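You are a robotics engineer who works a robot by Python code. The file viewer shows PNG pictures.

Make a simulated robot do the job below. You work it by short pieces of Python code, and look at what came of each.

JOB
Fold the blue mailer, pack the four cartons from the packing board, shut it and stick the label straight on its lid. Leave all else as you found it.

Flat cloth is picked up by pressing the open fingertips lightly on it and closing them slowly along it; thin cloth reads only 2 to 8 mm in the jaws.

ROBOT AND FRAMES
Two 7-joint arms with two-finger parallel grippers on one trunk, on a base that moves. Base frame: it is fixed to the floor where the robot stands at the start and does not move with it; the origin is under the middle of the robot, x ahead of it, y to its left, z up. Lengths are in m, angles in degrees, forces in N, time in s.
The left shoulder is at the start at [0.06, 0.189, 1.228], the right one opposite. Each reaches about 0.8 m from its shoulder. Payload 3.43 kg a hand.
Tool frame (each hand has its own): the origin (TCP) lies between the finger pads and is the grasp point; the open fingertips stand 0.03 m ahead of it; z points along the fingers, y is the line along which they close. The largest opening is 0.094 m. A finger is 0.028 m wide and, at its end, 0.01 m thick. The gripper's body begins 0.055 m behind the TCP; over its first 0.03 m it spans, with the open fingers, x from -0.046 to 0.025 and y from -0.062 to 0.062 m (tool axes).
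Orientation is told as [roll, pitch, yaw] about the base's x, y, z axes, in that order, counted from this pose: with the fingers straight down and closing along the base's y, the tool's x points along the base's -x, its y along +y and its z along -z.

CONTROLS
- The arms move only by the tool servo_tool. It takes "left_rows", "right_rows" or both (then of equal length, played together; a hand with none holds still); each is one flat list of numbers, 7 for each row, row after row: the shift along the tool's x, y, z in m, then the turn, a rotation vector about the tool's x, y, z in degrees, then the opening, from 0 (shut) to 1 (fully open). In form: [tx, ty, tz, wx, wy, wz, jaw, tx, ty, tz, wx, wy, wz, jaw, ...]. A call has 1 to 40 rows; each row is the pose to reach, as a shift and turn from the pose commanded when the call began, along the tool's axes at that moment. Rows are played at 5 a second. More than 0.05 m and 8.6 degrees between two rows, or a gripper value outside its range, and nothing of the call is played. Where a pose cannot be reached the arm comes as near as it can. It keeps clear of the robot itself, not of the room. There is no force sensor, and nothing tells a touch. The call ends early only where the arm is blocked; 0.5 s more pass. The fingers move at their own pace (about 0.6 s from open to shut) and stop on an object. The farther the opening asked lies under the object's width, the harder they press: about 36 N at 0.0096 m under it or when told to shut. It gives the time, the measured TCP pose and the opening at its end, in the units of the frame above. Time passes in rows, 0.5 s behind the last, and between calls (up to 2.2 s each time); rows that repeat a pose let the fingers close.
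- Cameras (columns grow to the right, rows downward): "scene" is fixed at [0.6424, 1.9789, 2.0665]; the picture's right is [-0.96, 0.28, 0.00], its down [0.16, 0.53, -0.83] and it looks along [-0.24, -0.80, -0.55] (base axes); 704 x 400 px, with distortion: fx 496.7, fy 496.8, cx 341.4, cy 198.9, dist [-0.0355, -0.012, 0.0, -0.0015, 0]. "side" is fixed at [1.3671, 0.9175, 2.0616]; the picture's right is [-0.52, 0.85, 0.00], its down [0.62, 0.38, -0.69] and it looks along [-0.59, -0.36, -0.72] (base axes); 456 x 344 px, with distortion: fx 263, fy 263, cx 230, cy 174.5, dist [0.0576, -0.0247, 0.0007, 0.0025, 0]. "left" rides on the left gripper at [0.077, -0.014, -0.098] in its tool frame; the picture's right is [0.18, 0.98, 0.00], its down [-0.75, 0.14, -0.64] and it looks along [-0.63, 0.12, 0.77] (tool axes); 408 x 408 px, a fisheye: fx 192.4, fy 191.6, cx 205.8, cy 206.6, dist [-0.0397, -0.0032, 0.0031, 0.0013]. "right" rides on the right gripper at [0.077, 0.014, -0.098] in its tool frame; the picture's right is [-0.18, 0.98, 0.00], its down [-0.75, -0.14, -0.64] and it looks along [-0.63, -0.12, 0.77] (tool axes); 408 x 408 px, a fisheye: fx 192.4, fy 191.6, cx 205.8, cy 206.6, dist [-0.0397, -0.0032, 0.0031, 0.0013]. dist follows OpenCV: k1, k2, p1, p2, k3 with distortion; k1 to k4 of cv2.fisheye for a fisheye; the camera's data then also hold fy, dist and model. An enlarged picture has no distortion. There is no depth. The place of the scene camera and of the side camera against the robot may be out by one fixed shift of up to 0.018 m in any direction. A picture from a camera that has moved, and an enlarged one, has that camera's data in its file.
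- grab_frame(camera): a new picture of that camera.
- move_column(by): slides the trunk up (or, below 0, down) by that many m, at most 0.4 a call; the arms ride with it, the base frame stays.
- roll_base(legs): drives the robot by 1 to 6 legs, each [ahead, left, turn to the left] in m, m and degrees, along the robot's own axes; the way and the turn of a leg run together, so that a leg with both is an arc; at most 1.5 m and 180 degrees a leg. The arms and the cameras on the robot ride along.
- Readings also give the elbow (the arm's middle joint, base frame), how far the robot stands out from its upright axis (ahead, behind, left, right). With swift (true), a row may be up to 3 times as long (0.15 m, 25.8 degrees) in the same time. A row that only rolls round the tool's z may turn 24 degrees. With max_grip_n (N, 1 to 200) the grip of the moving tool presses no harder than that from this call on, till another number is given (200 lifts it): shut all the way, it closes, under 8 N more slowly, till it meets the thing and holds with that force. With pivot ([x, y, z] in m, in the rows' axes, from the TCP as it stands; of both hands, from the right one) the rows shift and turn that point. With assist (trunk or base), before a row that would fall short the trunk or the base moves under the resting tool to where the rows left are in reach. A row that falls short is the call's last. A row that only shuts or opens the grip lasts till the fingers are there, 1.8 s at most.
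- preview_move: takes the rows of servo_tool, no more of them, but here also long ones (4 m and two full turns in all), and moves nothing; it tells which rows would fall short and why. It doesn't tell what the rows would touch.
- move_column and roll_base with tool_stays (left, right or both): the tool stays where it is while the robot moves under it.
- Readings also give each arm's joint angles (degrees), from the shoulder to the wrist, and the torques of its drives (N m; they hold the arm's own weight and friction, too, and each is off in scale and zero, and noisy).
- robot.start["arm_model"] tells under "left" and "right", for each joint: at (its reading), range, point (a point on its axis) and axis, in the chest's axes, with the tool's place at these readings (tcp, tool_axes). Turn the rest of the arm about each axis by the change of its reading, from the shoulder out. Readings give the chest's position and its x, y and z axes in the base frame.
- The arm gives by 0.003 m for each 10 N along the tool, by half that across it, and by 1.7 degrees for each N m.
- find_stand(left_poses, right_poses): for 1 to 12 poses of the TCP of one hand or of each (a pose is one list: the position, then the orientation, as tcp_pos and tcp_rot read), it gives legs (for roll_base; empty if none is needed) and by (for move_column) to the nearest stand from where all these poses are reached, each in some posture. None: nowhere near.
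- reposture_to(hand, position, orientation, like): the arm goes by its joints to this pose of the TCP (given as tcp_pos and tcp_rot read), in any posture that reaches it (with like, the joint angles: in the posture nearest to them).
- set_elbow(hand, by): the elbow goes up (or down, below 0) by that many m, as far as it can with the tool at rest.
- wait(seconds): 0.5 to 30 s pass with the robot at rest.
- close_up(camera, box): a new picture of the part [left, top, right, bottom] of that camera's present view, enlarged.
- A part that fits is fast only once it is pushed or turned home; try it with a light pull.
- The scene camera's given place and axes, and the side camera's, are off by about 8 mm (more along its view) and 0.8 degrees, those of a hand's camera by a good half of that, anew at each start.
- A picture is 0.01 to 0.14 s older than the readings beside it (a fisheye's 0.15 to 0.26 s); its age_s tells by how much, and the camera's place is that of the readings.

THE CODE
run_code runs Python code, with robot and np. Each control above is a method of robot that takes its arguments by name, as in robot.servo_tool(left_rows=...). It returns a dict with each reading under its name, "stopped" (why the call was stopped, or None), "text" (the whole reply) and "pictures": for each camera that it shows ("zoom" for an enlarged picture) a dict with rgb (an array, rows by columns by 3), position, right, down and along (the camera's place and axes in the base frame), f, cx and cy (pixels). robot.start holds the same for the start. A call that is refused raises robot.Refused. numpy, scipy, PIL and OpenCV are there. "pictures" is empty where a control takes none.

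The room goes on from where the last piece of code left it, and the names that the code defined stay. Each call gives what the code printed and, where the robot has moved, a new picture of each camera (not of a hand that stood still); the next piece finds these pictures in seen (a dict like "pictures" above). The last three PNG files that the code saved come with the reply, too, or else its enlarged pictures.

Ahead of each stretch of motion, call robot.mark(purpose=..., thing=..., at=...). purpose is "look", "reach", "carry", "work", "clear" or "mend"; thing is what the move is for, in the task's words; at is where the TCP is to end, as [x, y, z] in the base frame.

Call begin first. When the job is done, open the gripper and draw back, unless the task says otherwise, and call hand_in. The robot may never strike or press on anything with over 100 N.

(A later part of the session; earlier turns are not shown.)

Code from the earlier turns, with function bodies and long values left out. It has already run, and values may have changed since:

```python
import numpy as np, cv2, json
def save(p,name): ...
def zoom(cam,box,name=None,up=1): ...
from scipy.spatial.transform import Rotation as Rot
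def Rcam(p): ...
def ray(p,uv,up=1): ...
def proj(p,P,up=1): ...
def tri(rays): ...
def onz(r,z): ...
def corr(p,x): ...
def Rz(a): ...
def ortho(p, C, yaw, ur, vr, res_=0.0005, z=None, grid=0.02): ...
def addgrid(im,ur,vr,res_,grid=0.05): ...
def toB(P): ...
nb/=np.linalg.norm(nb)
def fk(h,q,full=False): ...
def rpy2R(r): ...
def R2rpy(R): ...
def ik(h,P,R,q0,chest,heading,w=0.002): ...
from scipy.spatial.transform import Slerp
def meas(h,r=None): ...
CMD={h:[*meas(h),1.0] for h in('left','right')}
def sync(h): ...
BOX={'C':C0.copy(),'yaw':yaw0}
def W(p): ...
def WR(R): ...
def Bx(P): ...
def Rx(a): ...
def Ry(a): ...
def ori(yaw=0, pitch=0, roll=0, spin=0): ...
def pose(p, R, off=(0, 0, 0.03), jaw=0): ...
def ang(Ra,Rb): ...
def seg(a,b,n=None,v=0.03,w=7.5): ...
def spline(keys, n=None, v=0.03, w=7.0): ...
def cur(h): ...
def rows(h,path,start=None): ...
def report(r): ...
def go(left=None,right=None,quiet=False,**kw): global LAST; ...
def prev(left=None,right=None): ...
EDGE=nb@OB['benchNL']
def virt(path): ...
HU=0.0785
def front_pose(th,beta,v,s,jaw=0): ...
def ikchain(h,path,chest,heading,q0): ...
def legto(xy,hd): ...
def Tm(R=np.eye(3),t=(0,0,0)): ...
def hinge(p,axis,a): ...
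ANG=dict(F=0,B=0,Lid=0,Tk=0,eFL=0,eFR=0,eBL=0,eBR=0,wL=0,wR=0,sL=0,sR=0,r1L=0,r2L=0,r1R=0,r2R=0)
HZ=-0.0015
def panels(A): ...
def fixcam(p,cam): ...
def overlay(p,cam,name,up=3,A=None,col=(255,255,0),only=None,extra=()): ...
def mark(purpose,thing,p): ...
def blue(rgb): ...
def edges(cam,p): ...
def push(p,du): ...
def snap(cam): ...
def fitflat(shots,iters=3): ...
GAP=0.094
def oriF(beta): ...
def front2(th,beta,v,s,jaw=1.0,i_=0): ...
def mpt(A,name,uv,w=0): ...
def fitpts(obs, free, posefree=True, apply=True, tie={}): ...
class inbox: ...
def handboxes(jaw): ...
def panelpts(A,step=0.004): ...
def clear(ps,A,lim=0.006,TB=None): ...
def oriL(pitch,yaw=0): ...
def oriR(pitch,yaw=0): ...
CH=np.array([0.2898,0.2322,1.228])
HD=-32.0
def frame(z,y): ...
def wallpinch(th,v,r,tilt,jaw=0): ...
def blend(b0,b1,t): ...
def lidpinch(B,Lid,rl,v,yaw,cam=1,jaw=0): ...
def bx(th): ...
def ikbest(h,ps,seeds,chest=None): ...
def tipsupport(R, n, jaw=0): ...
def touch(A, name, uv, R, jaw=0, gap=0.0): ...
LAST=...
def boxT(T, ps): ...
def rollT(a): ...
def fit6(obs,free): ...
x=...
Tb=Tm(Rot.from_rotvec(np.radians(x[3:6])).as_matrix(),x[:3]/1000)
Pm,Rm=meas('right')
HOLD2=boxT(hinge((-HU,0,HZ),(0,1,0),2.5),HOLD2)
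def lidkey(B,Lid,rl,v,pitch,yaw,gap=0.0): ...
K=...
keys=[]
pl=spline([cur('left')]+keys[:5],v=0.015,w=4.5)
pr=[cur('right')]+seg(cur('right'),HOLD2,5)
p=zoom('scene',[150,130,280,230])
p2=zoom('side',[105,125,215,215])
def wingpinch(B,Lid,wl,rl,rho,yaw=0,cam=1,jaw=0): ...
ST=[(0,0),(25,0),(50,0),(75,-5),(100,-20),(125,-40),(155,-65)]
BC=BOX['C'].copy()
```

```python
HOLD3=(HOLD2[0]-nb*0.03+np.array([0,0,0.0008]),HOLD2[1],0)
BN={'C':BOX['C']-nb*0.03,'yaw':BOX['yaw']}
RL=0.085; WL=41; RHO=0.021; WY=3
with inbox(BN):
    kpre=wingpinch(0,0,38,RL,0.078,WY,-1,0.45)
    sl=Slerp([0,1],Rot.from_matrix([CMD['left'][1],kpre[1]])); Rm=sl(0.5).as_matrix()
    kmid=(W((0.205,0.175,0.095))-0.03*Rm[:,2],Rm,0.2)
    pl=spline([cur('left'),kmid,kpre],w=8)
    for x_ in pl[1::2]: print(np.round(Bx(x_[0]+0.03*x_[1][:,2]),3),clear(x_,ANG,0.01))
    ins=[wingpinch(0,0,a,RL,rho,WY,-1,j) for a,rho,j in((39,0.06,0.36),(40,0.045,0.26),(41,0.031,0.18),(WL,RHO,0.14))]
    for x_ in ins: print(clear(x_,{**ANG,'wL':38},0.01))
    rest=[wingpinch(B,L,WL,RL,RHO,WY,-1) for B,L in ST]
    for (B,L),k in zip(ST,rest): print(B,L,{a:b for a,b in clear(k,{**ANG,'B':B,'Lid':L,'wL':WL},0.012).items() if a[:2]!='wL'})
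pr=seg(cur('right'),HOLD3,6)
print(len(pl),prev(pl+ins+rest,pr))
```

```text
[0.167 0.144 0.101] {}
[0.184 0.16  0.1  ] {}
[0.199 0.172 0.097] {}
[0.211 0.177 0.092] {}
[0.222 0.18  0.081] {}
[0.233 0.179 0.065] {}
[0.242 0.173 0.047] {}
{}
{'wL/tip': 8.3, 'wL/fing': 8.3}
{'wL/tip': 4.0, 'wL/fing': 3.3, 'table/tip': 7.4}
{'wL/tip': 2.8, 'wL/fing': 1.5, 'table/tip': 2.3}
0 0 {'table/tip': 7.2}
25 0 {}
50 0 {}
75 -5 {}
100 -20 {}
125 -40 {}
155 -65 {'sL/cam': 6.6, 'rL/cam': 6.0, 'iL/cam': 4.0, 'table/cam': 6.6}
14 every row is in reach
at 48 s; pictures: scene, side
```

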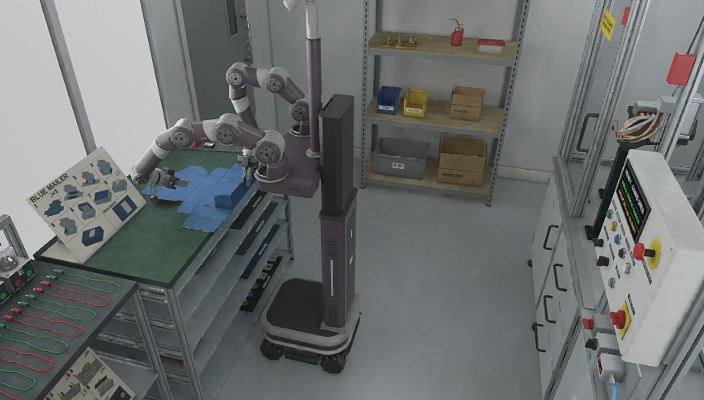

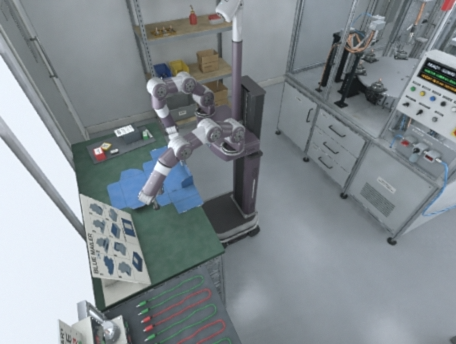

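```python
WY=0
with inbox(BN):
    kpre=wingpinch(0,0,38,RL,0.076,WY,-1,0.45)
    pl=spline([cur('left'),kmid,kpre],w=8)
t=prev(pl,pr); print(t)
if t.startswith('every'):
    mark('mend','blue mailer: pinch the lid by its wing',kpre)
    r=go(pl,pr); BOX['C']=BN['C'].copy()
    pL=snap('left'); overlay(pL,'left','a.png')
    p=zoom('scene',[150,140,280,230]);overlay(p,'scene','c.png',2)
```

```text
every row is in reach
left tip(B) [0.213  0.1723 0.0455] err mm [1.  0.2 0.1] deg 0.4 gap 0.0421 q [19.0, 84.8, 4.5, 41.6, -129.7, -77.4, 137.6] tq [-0.66, -17.02, -8.42, -3.88, 1.2, -0.55, -0.24]
right tip(B) [-0.1101 -0.0286  0.0269] err mm [-0.3 -0.6  0.6] deg 0.3 gap 0.0071 q [-10.0, 39.3, 35.4, 124.8, -56.0, -40.2, -30.7] tq [0.26, -9.17, -4.28, 1.07, -0.26, -0.6, 0.0]
t 51.7 stopped None chest [0.2913, 0.2317, 1.2248] [0.2877, 0.2308, -32.0]
at 52 s; pictures: scene, right, left, side, a.png, c.png
```

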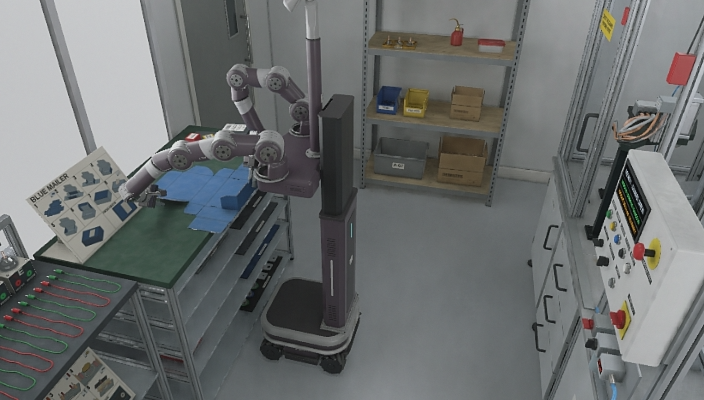

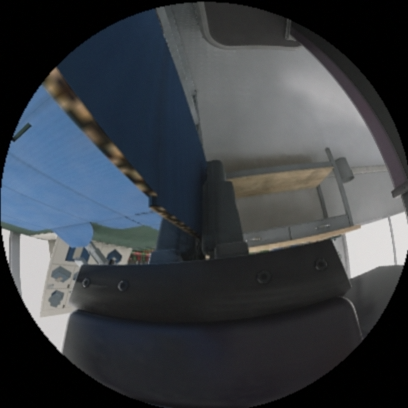

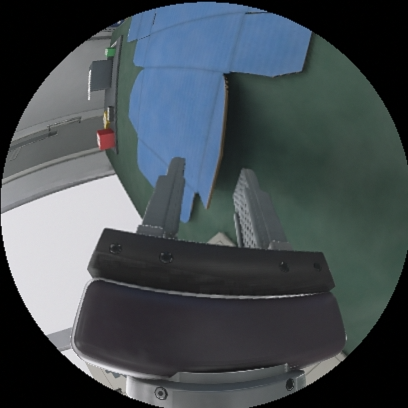

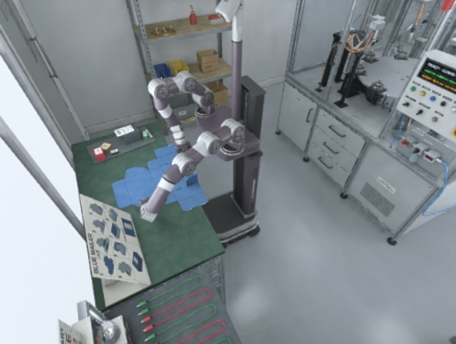

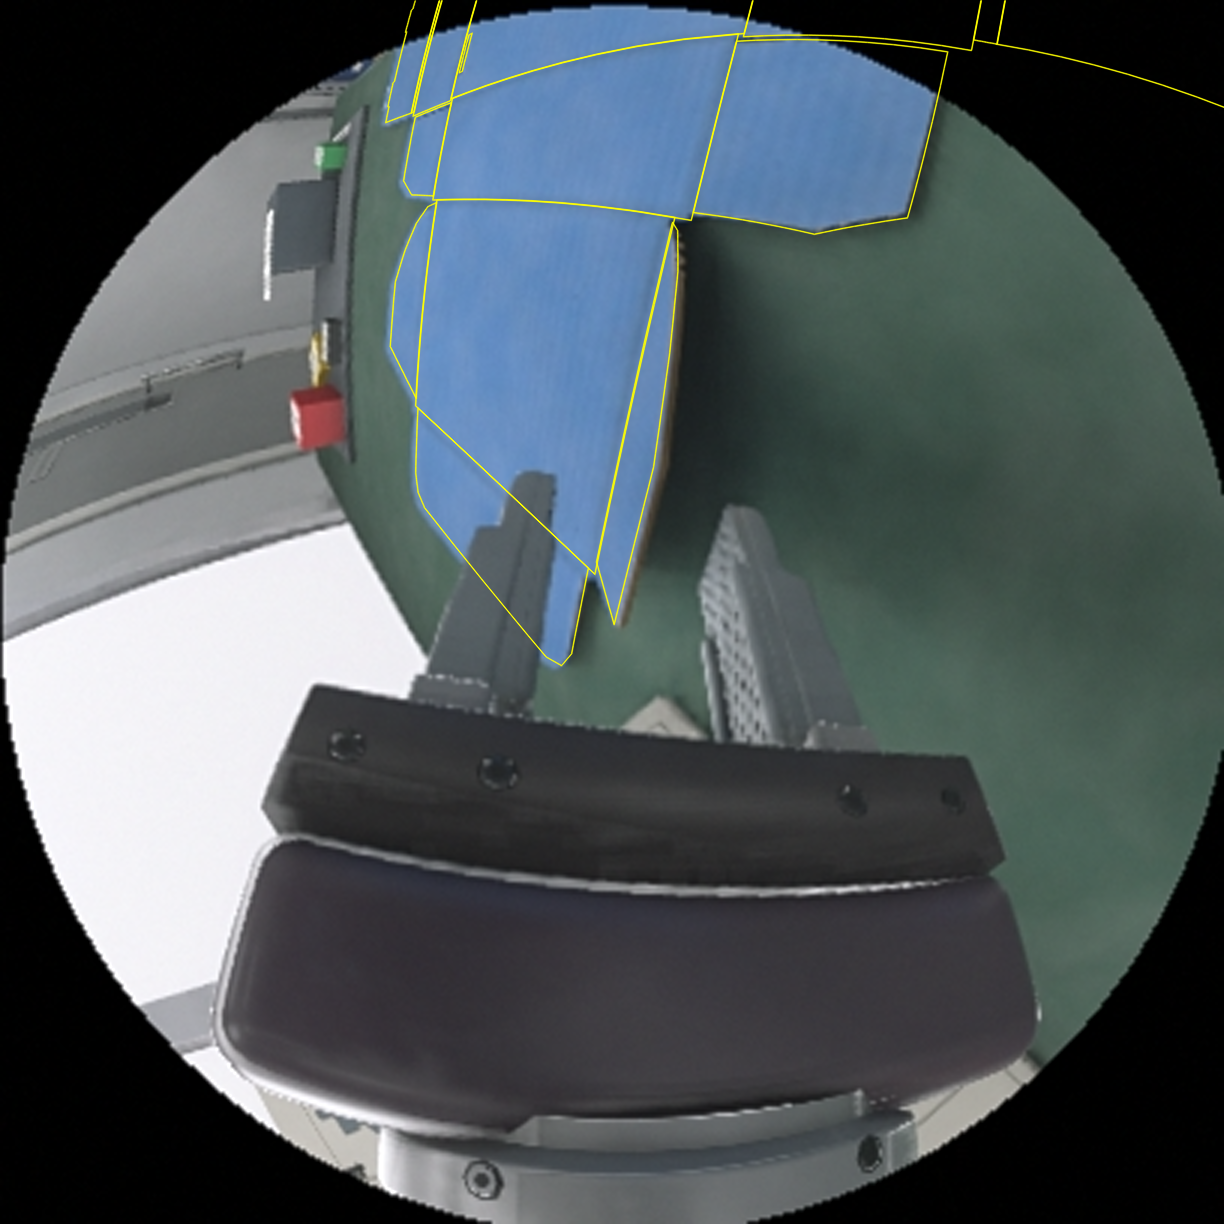

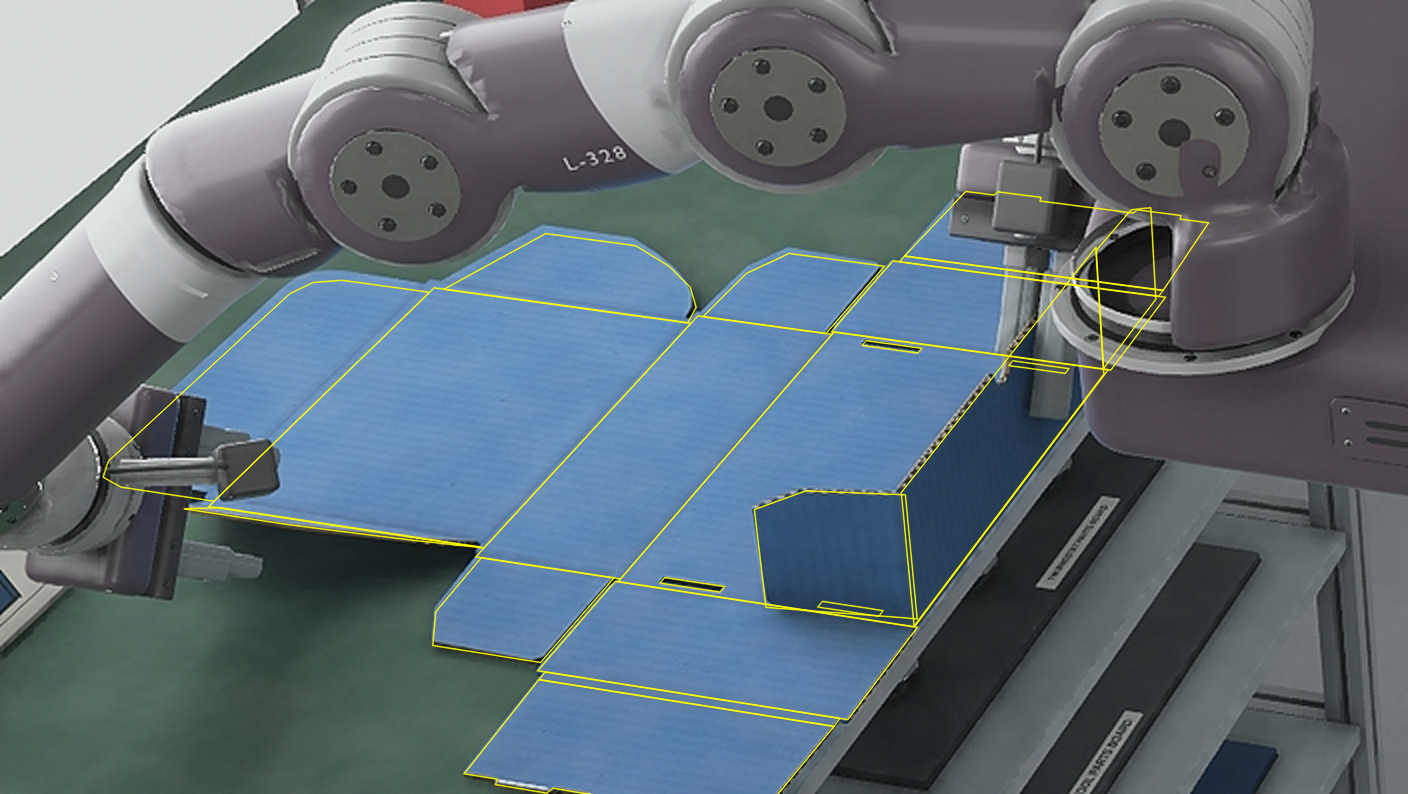

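```python
ins=[wingpinch(0,0,a,RL,rho,WY,-1,j) for a,rho,j in((39,0.06,0.36),(40,0.045,0.26),(41,0.031,0.18),(WL,RHO,0.15))]
ins=[push(k,(0,0,0.001)) for k in ins]
ins.append((ins[-1][0],ins[-1][1],0))
mark('reach','blue mailer: pinch the lid by its wing',ins[-1])
r=go(ins,None)
if 0.002<r['left_finger_gap']<0.009:
    def LB(B): return np.interp(B,[0,40,75,100,125,152],[0,0,-7,-20,-39,-60])
    sw=[wingpinch(B,LB(B),WL,RL,RHO,WY,-1) for B in(4,10,17,24,31,38,46,54,62,70,78,86,94,102)]
    mark('work','blue mailer: raise the back wall with the lid',sw[-1])
    r=go(sw,None); ANG.update(B=102,Lid=LB(102),wL=WL)
    p=zoom('scene',[160,125,290,225]);overlay(p,'scene','c.png',2); p2=zoom('side',[115,115,225,205]);overlay(p2,'side','b.png',3)
```

```text
left tip(B) [0.2458 0.1285 0.0234] err mm [3.7 1.1 9.6] deg 1.7 gap 0.0035 q [14.0, 85.1, 6.2, 42.6, -127.6, -71.1, 136.7] tq [-2.02, -5.82, -2.21, 2.35, -2.69, 0.64, 0.26]
right tip(B) [-0.0824 -0.0319  0.0269] err mm [-2.8 -3.6  0.6] deg 1.8 gap 0.0072 q [-9.5, 39.3, 35.8, 125.0, -55.3, -40.6, -30.3] tq [-0.75, -11.58, -7.88, -2.21, -0.69, -1.85, -0.72]
t 53.1 stopped None chest [0.2884, 0.2329, 1.2254] [0.2876, 0.2307, -32.0]
left tip(B) [0.0645 0.1324 0.1642] err mm [1.1 4.  2.2] deg 2.4 gap 0.002 q [33.0, 26.3, 67.7, 95.5, -78.9, -86.9, -3.5] tq [-5.82, -4.29, -0.67, 5.41, -4.73, 1.08, 0.25]
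right tip(B) [-0.0819 -0.0305  0.0267] err mm [-2.3 -2.1  0.5] deg 1.8 gap 0.0072 q [-9.4, 39.2, 35.7, 125.1, -55.3, -40.4, -30.3] tq [-1.64, -12.27, -7.35, -1.75, -0.9, -2.22, -0.76]
t 56.4 stopped None chest [0.2905, 0.2339, 1.2236] [0.2876, 0.2308, -32.0]
at 56 s; pictures: scene, right, left, side, c.png, b.png
```

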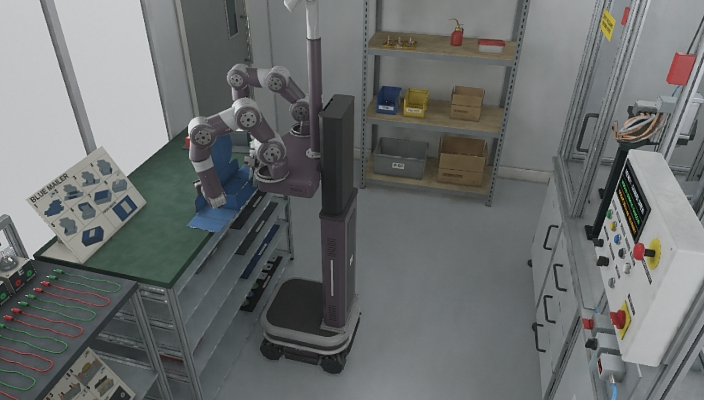

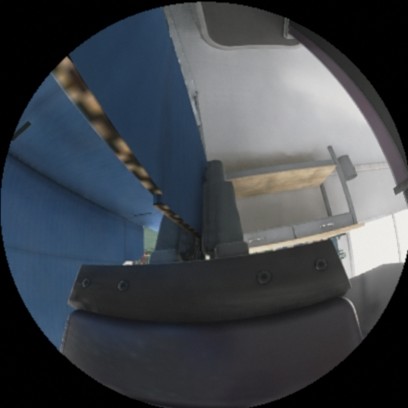

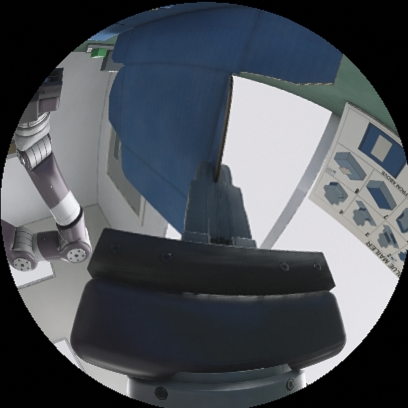

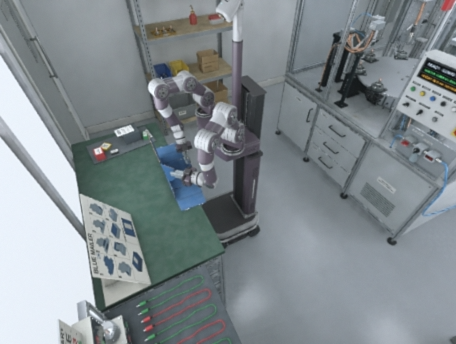

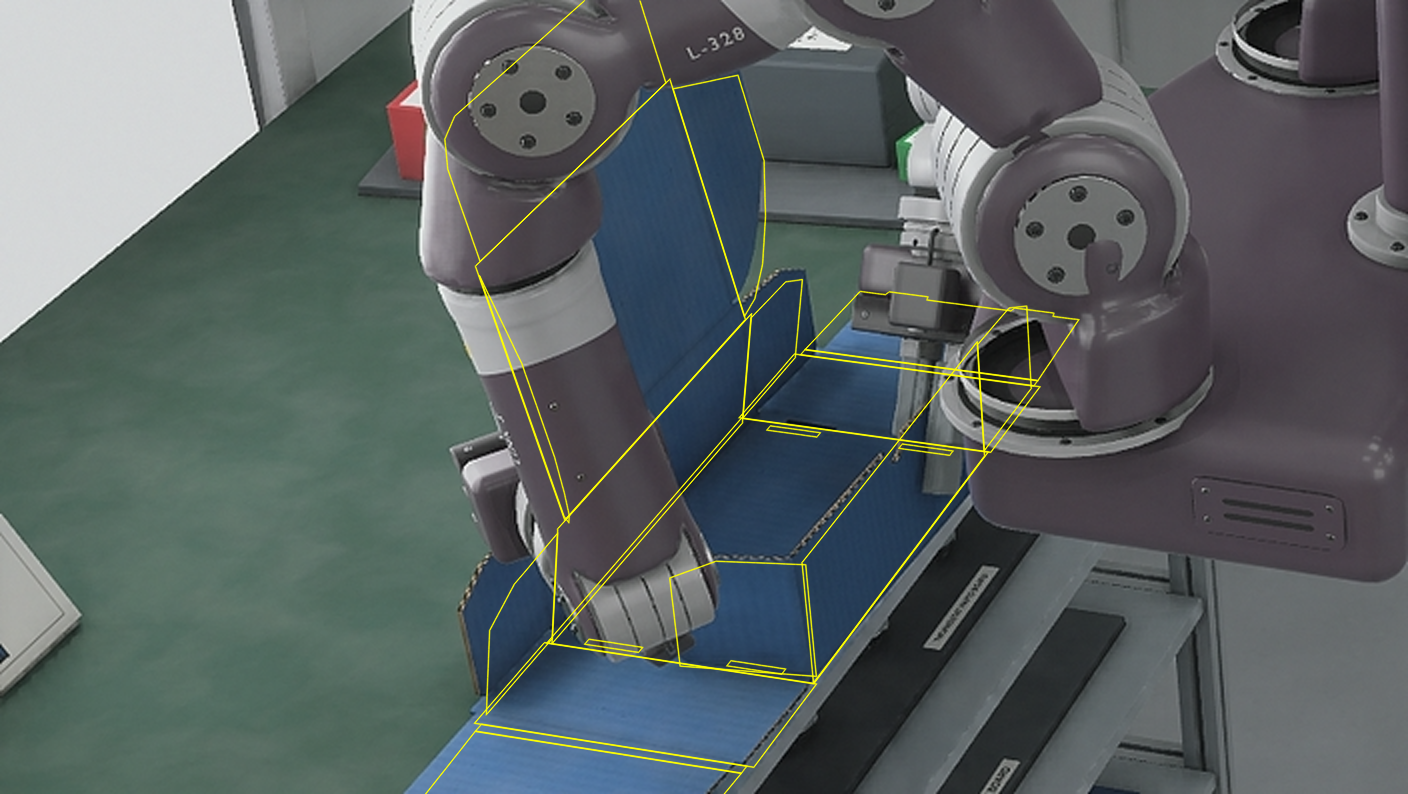

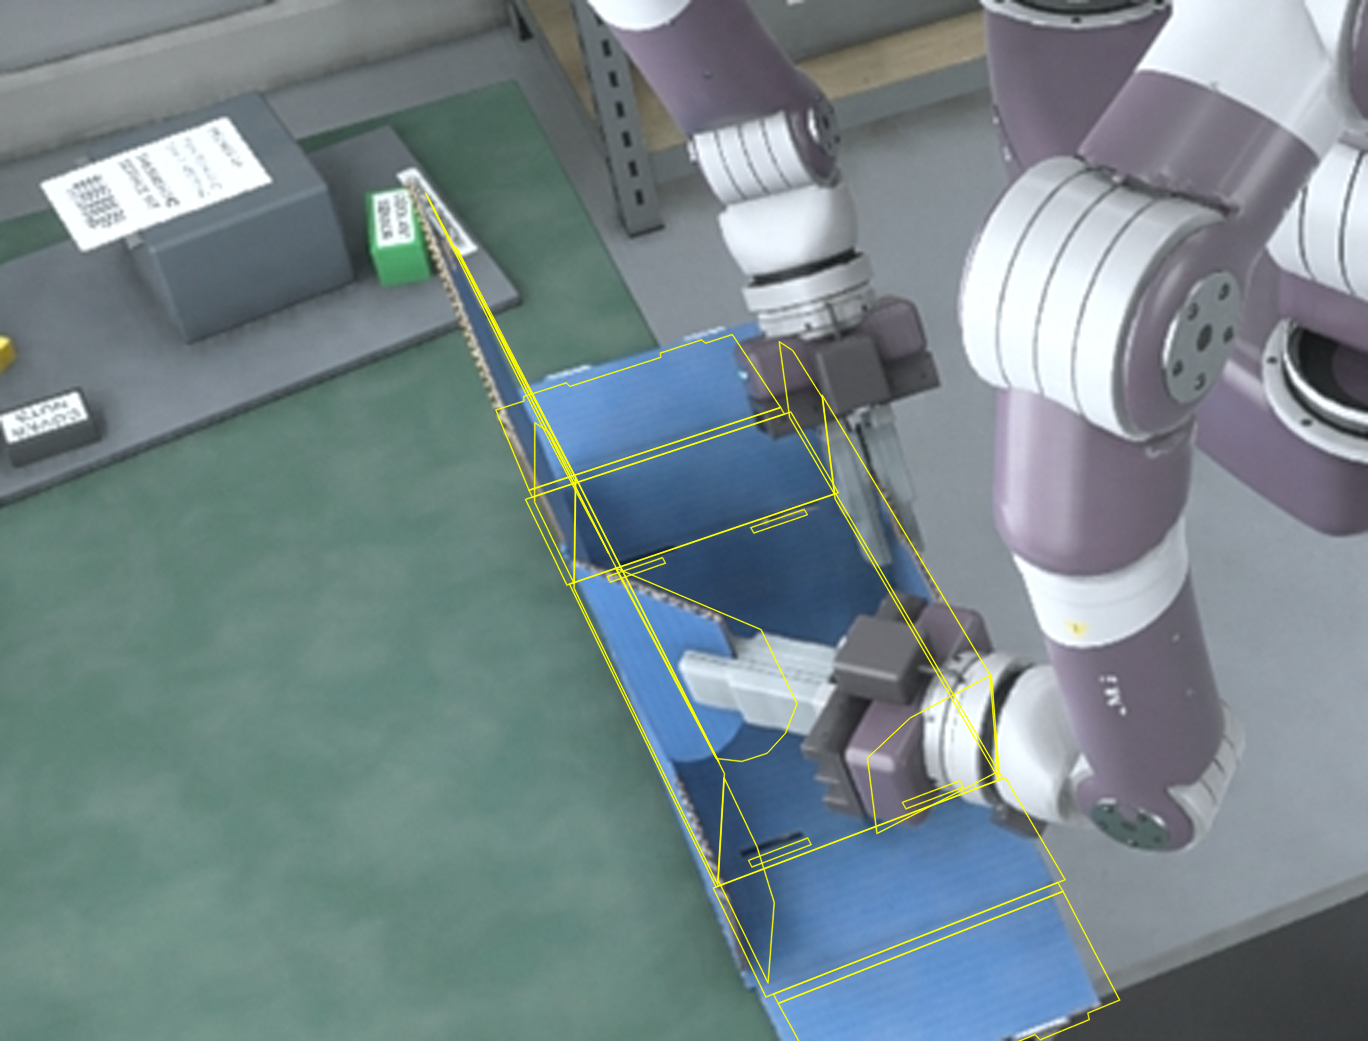

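```python
RHO=0.045
k=wingpinch(102,LB(102),WL,RL,RHO,WY,-1)
mark('mend','blue mailer: ease the lid',k)
r=go(seg(cur('left'),k,3),None)
p=zoom('scene',[160,125,290,225]);overlay(p,'scene','c.png',2); p2=zoom('side',[115,115,225,205]);overlay(p2,'side','b.png',3)
pL=snap('left'); overlay(pL,'left','a.png')
```

```text
left tip(B) [0.05   0.1464 0.1641] err mm [ 2.4  0.2 -0.5] deg 1.7 gap 0.002 q [38.5, 26.1, 67.4, 95.9, -85.2, -85.7, -3.2] tq [-1.18, -7.0, -3.09, 3.45, -2.31, 0.06, 0.17]
right tip(B) [-0.0831 -0.0288  0.0265] err mm [-2.9 -0.6  0.2] deg 1.0 gap 0.007 q [-9.6, 39.7, 34.9, 124.8, -57.7, -39.7, -30.1] tq [0.64, -11.58, -7.49, -2.04, 0.96, -1.57, 0.34]
t 57.3 stopped None chest [0.2903, 0.2335, 1.2235] [0.2876, 0.2307, -32.0]
at 57 s; pictures: scene, left, side, c.png, b.png, a.png
```

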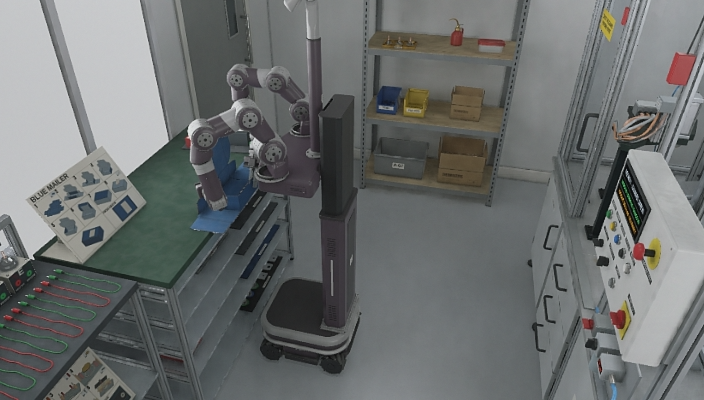

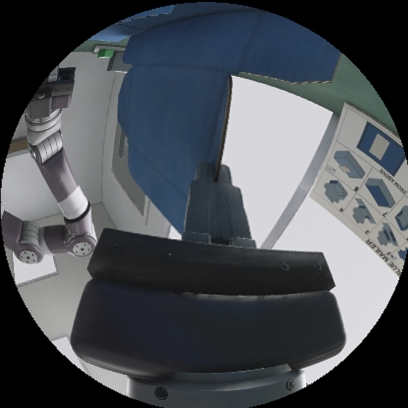

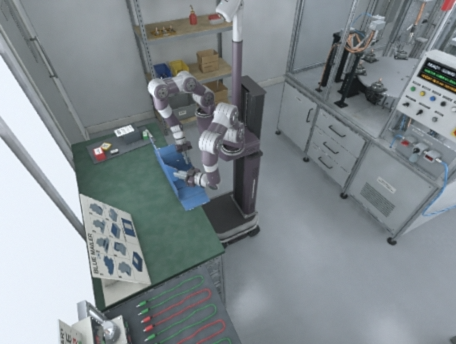

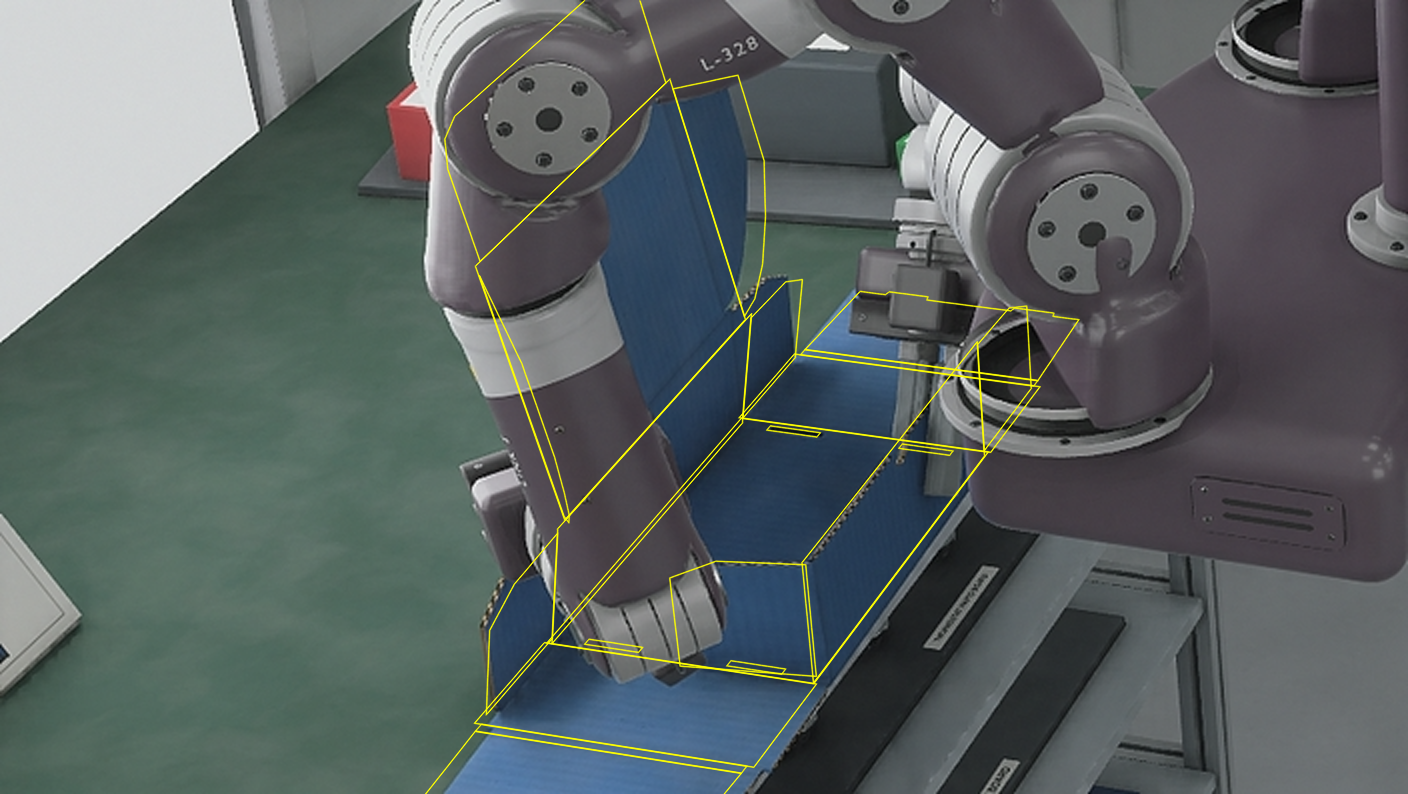

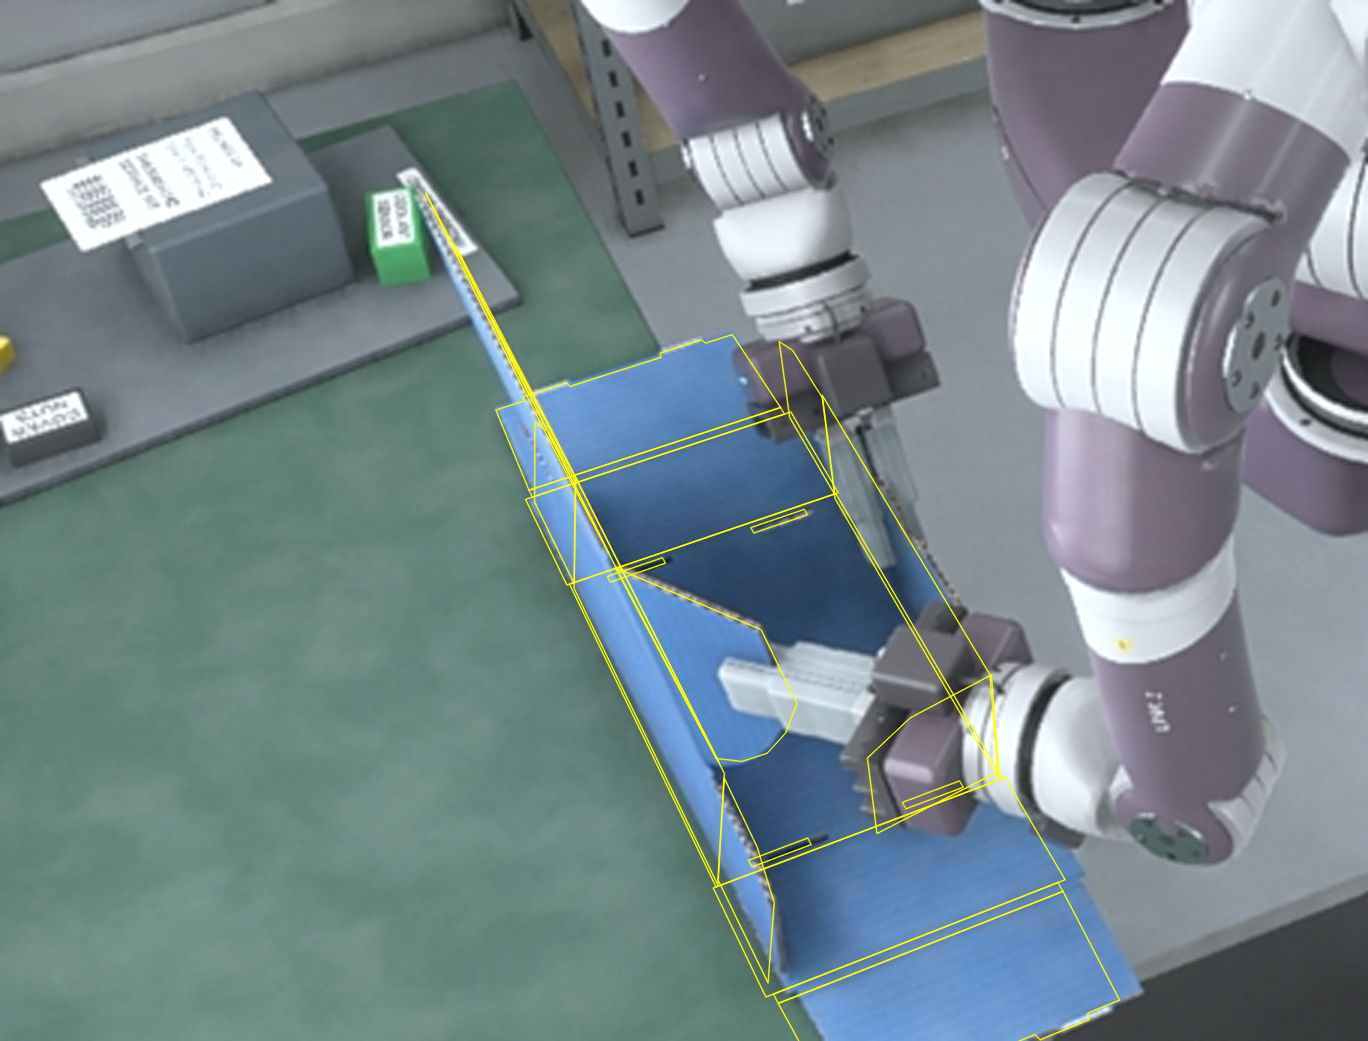

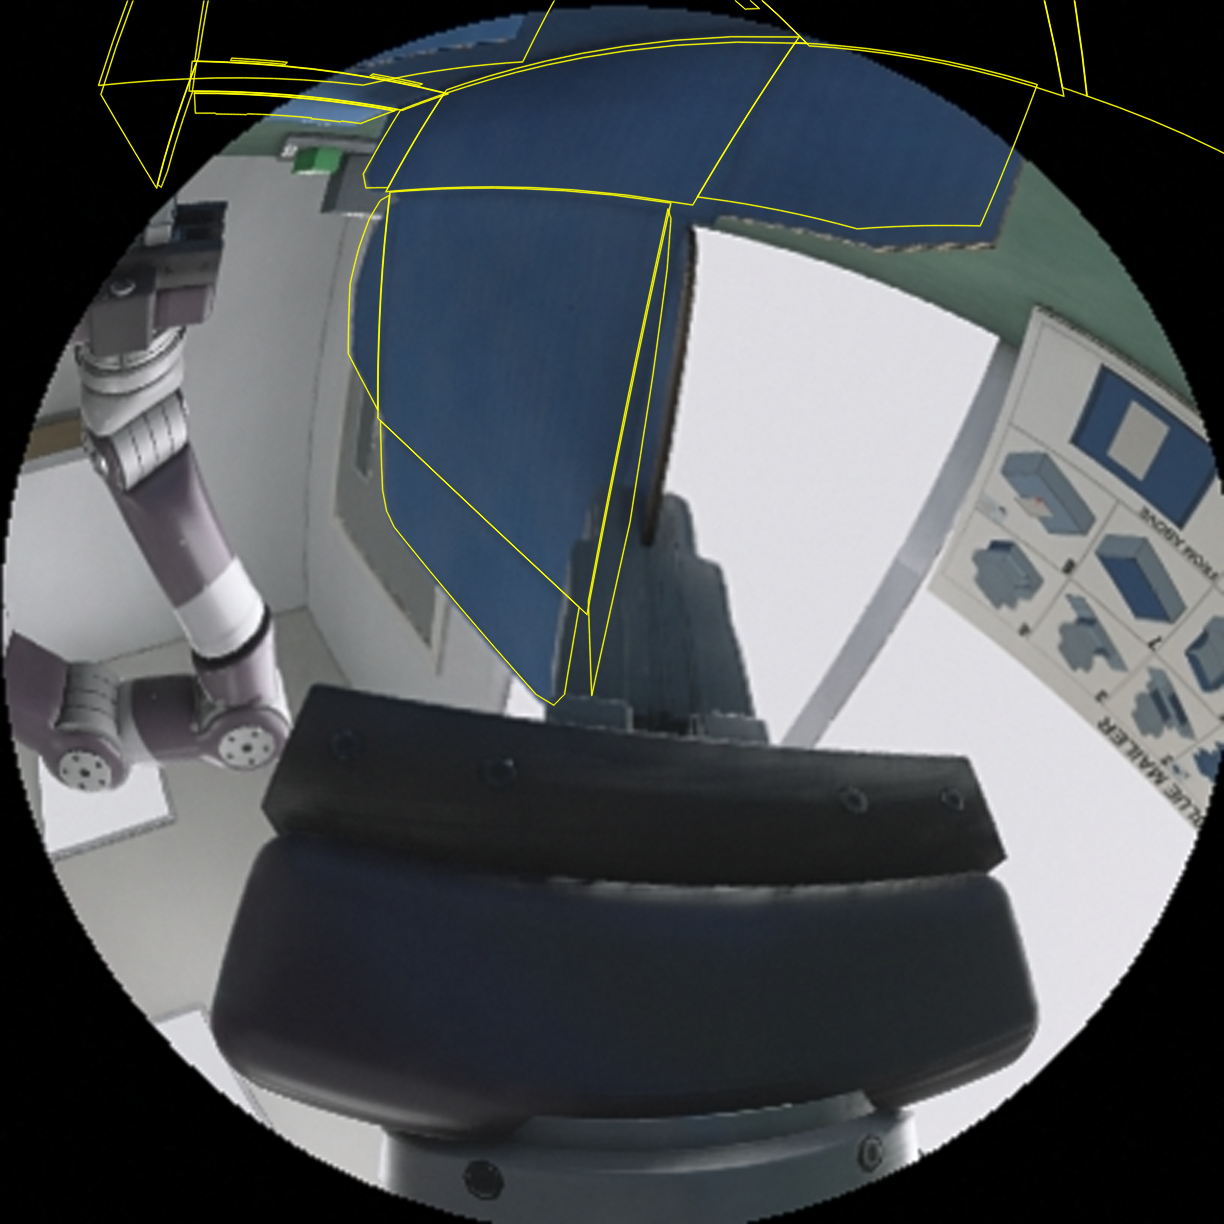

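```python
x=fit6([(p,'scene',2,[('F',(-.156,.12),(805,563)),('F',(-.08,.12),(817,680)),('eBL',(.139,.194),(484,622)),('eBR',(.139,-.194),(786,276)),('Lid',(.157,-.112),(730,310)),('wR',(.225,-.181),(745,165)),('sL',(-.08,.2005),(765,775))]),
 (p2,'side',3,[('base',(.042,.116),(795,846)),('iL',(-.073,.283),(1141,992)),('sL',(-.08,.2005),(1084,873)),('wL',(.28,.181),(762,628)),('Lid',(.157,.112),(714,763)),('base',(-.042,-.116),(785,520)),('iR',(.073,-.283),(497,410)),('Lid',(.31,.112),(618,570)),('eBL',(.082,.194),(786,972))]),
 (pL,'left',3,[('Lid',(.157,.112),(692,228)),('eBL',(.139,.194),(995,240)),('eBL',(.152,.168),(880,245))])],['F','B','Lid','wL'])
A={**ANG,**dict(zip(['F','B','Lid','wL'],x[6:]))}
Tb=Tm(Rot.from_rotvec(np.radians(x[3:6])).as_matrix(),x[:3]/1000)
Pm,Rm=meas('left'); Th=Tm(Rz(BOX['yaw']).T@Rm,Bx(Pm+0.03*Rm[:,2]))
G=np.linalg.inv(Tb@panels(A)['wL'][1])@Th; print(G)
```

```text
shift mm [-5.2  4.2  2.9] rot [-0.  -0.4  1.1] {'F': 90.8, 'B': 93.9, 'Lid': -13.1, 'wL': 41.7} rms 1.7426413693559084
[[-0.9999  0.0062  0.0107  0.2378]
 [-0.0108 -0.0153 -0.9998  0.152 ]
 [-0.0061 -0.9999  0.0153 -0.0003]
 [ 0.      0.      0.      1.    ]]
at 57 s; pictures: none, as the robot has not moved
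```

```python
def handboxes(jaw,h='left'):
    g=jaw*GAP/2; B=[]; I=np.eye(3)
    def add(n,bx,by,bz): B.append((n,np.array([np.mean(bx),np.mean(by),np.mean(bz)]),np.array([np.ptp(bx),np.ptp(by),np.ptp(bz)])/2,I))
    for s in(1,-1):
        add('tip',(-.014,.014),(s*g,s*(g+.010)),(.005,.03))
        add('fing',(-.015,.015),(s*(g-.002),s*(g+.015)),(-.055,.005))
    add('body',(-.025,.025),(-.052,.052),(-.105,-.055))
    add('gbox',(-.046,-.025),(-.022,.022),(-.105,-.06))
    add('wrist',(-.04,.04),(-.04,.04),(-.25,-.105))
    s=-1 if h=='left' else 1
    Rc=np.array([[-0.18*s,0.98,0],[-0.75,-0.14*s,-0.64],[-0.63,-0.12*s,0.77]]).T
    B.append(('cam',np.array([0.077,0.014*s,-0.098])-Rc[:,2]*0.014,np.array([.016,.016,.016]),Rc))
    return B
def clear(ps,A,lim=0.006,TB=None,h='left',skip=()):
    P,R,j=ps; res_={}; HBx=handboxes(j,h)
    for n,X in panelpts(A).items():
        if n in skip: continue
        if TB is not None: X=X@TB[:3,:3].T+TB[:3,3]
        L=(X@Rz(BOX['yaw']).T+BOX['C']-P)@R
        for nm,c,hh,Rb in HBx:
            q=np.abs((L-c)@Rb)-hh; d=(np.linalg.norm(np.maximum(q,0),axis=1)+np.minimum(q.max(1),0)).min()-0.0015
            if d<lim: res_[n+'/'+nm]=min(round(float(d)*1000,1),res_.get(n+'/'+nm,99))
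    for nm,c,hh,Rb in HBx:
        Cs=np.array([P+R@(c+Rb@(hh*np.array([a,b,d]))) for a in(1,-1) for b in(1,-1) for d in(1,-1)])
        on=Cs@nb>EDGE-0.005
        if on.any():
            z=Cs[on][:,2].min()-(BOX['C'][2]-0.003)
            if z<lim: res_['table/'+nm]=round(float(z)*1000,1)
    return res_
RL=0.081;RHO=0.040;WL=42
OFF=np.array([-0.006,0.003,0.0])
def LB(B): return np.interp(B,[85,102,125,160],[-4,-19,-37,-69])
Bs=[106,113,120,127,134,141,147,152,156,159,159]
ov=[push(wingpinch(B,LB(B),WL,RL,RHO,0,-1),OFF) for B in Bs]
for B,k in list(zip(Bs,ov))[2::2]:
    A={**ANG,'B':B,'Lid':LB(B),'wL':WL}
    print(B,clear(k,A,0.015,Tm(t=OFF),skip=('wL',)),'R',clear(cur('right'),A,0.01,Tm(t=OFF),'right',skip=('F',)))
print(Bx(ov[0][0])-Bx(CMD['left'][0]),prev(ov,None))
```

```text
120 {} R {'eFR/cam': 2.0}
134 {} R {'eFR/cam': 2.0}
147 {} R {'eFR/cam': 2.0}
156 {} R {'eFR/cam': 2.0}
159 {} R {'eFR/cam': 2.0}
[-0.0148 -0.0016 -0.0078] every row is in reach
at 57 s; pictures: scene, side
```

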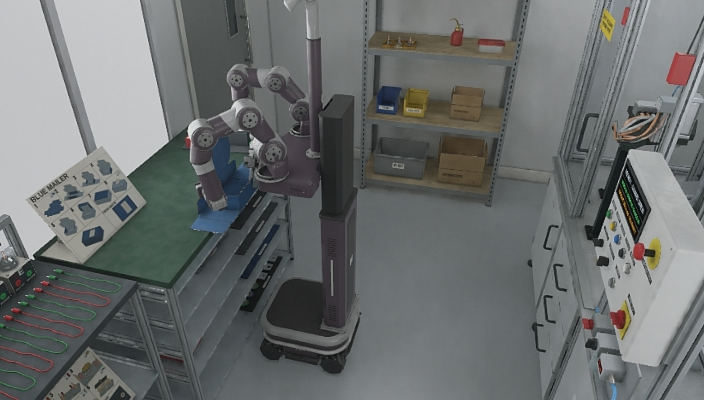

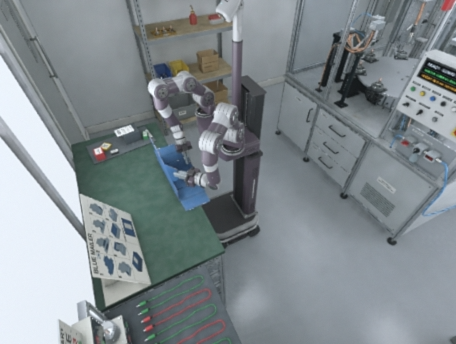

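```python
mark('work','blue mailer: overbend the back wall',ov[-1])
r=go(seg(cur('left'),ov[0],2)+ov[1:],None); ANG.update(B=152,Lid=-62,wL=WL)
p=zoom('scene',[170,130,290,225]);overlay(p,'scene','c.png',2); p2=zoom('side',[125,120,225,205]);overlay(p2,'side','b.png',3)
pL=snap('left'); overlay(pL,'left','a.png')
```

```text
left tip(B) [-0.0349  0.1465  0.1164] err mm [-5.9  1.9  7.8] deg 3.1 gap 0.0055 q [56.9, 39.1, 82.9, 77.7, -104.2, -88.2, -21.5] tq [-0.96, -3.4, -2.21, -0.27, 4.29, 6.05, 0.88]
right tip(B) [-0.0831 -0.0281  0.0277] err mm [-3.5  0.2  1.4] deg 0.6 gap 0.0069 q [-10.1, 39.8, 34.7, 124.9, -56.0, -40.1, -30.7] tq [0.4, -10.13, -4.64, 1.45, -0.36, -0.7, 0.07]
t 60.0 stopped None chest [0.2848, 0.2352, 1.2242] [0.2876, 0.2308, -32.0]
at 62 s; pictures: scene, left, side, c.png, b.png, a.png
```

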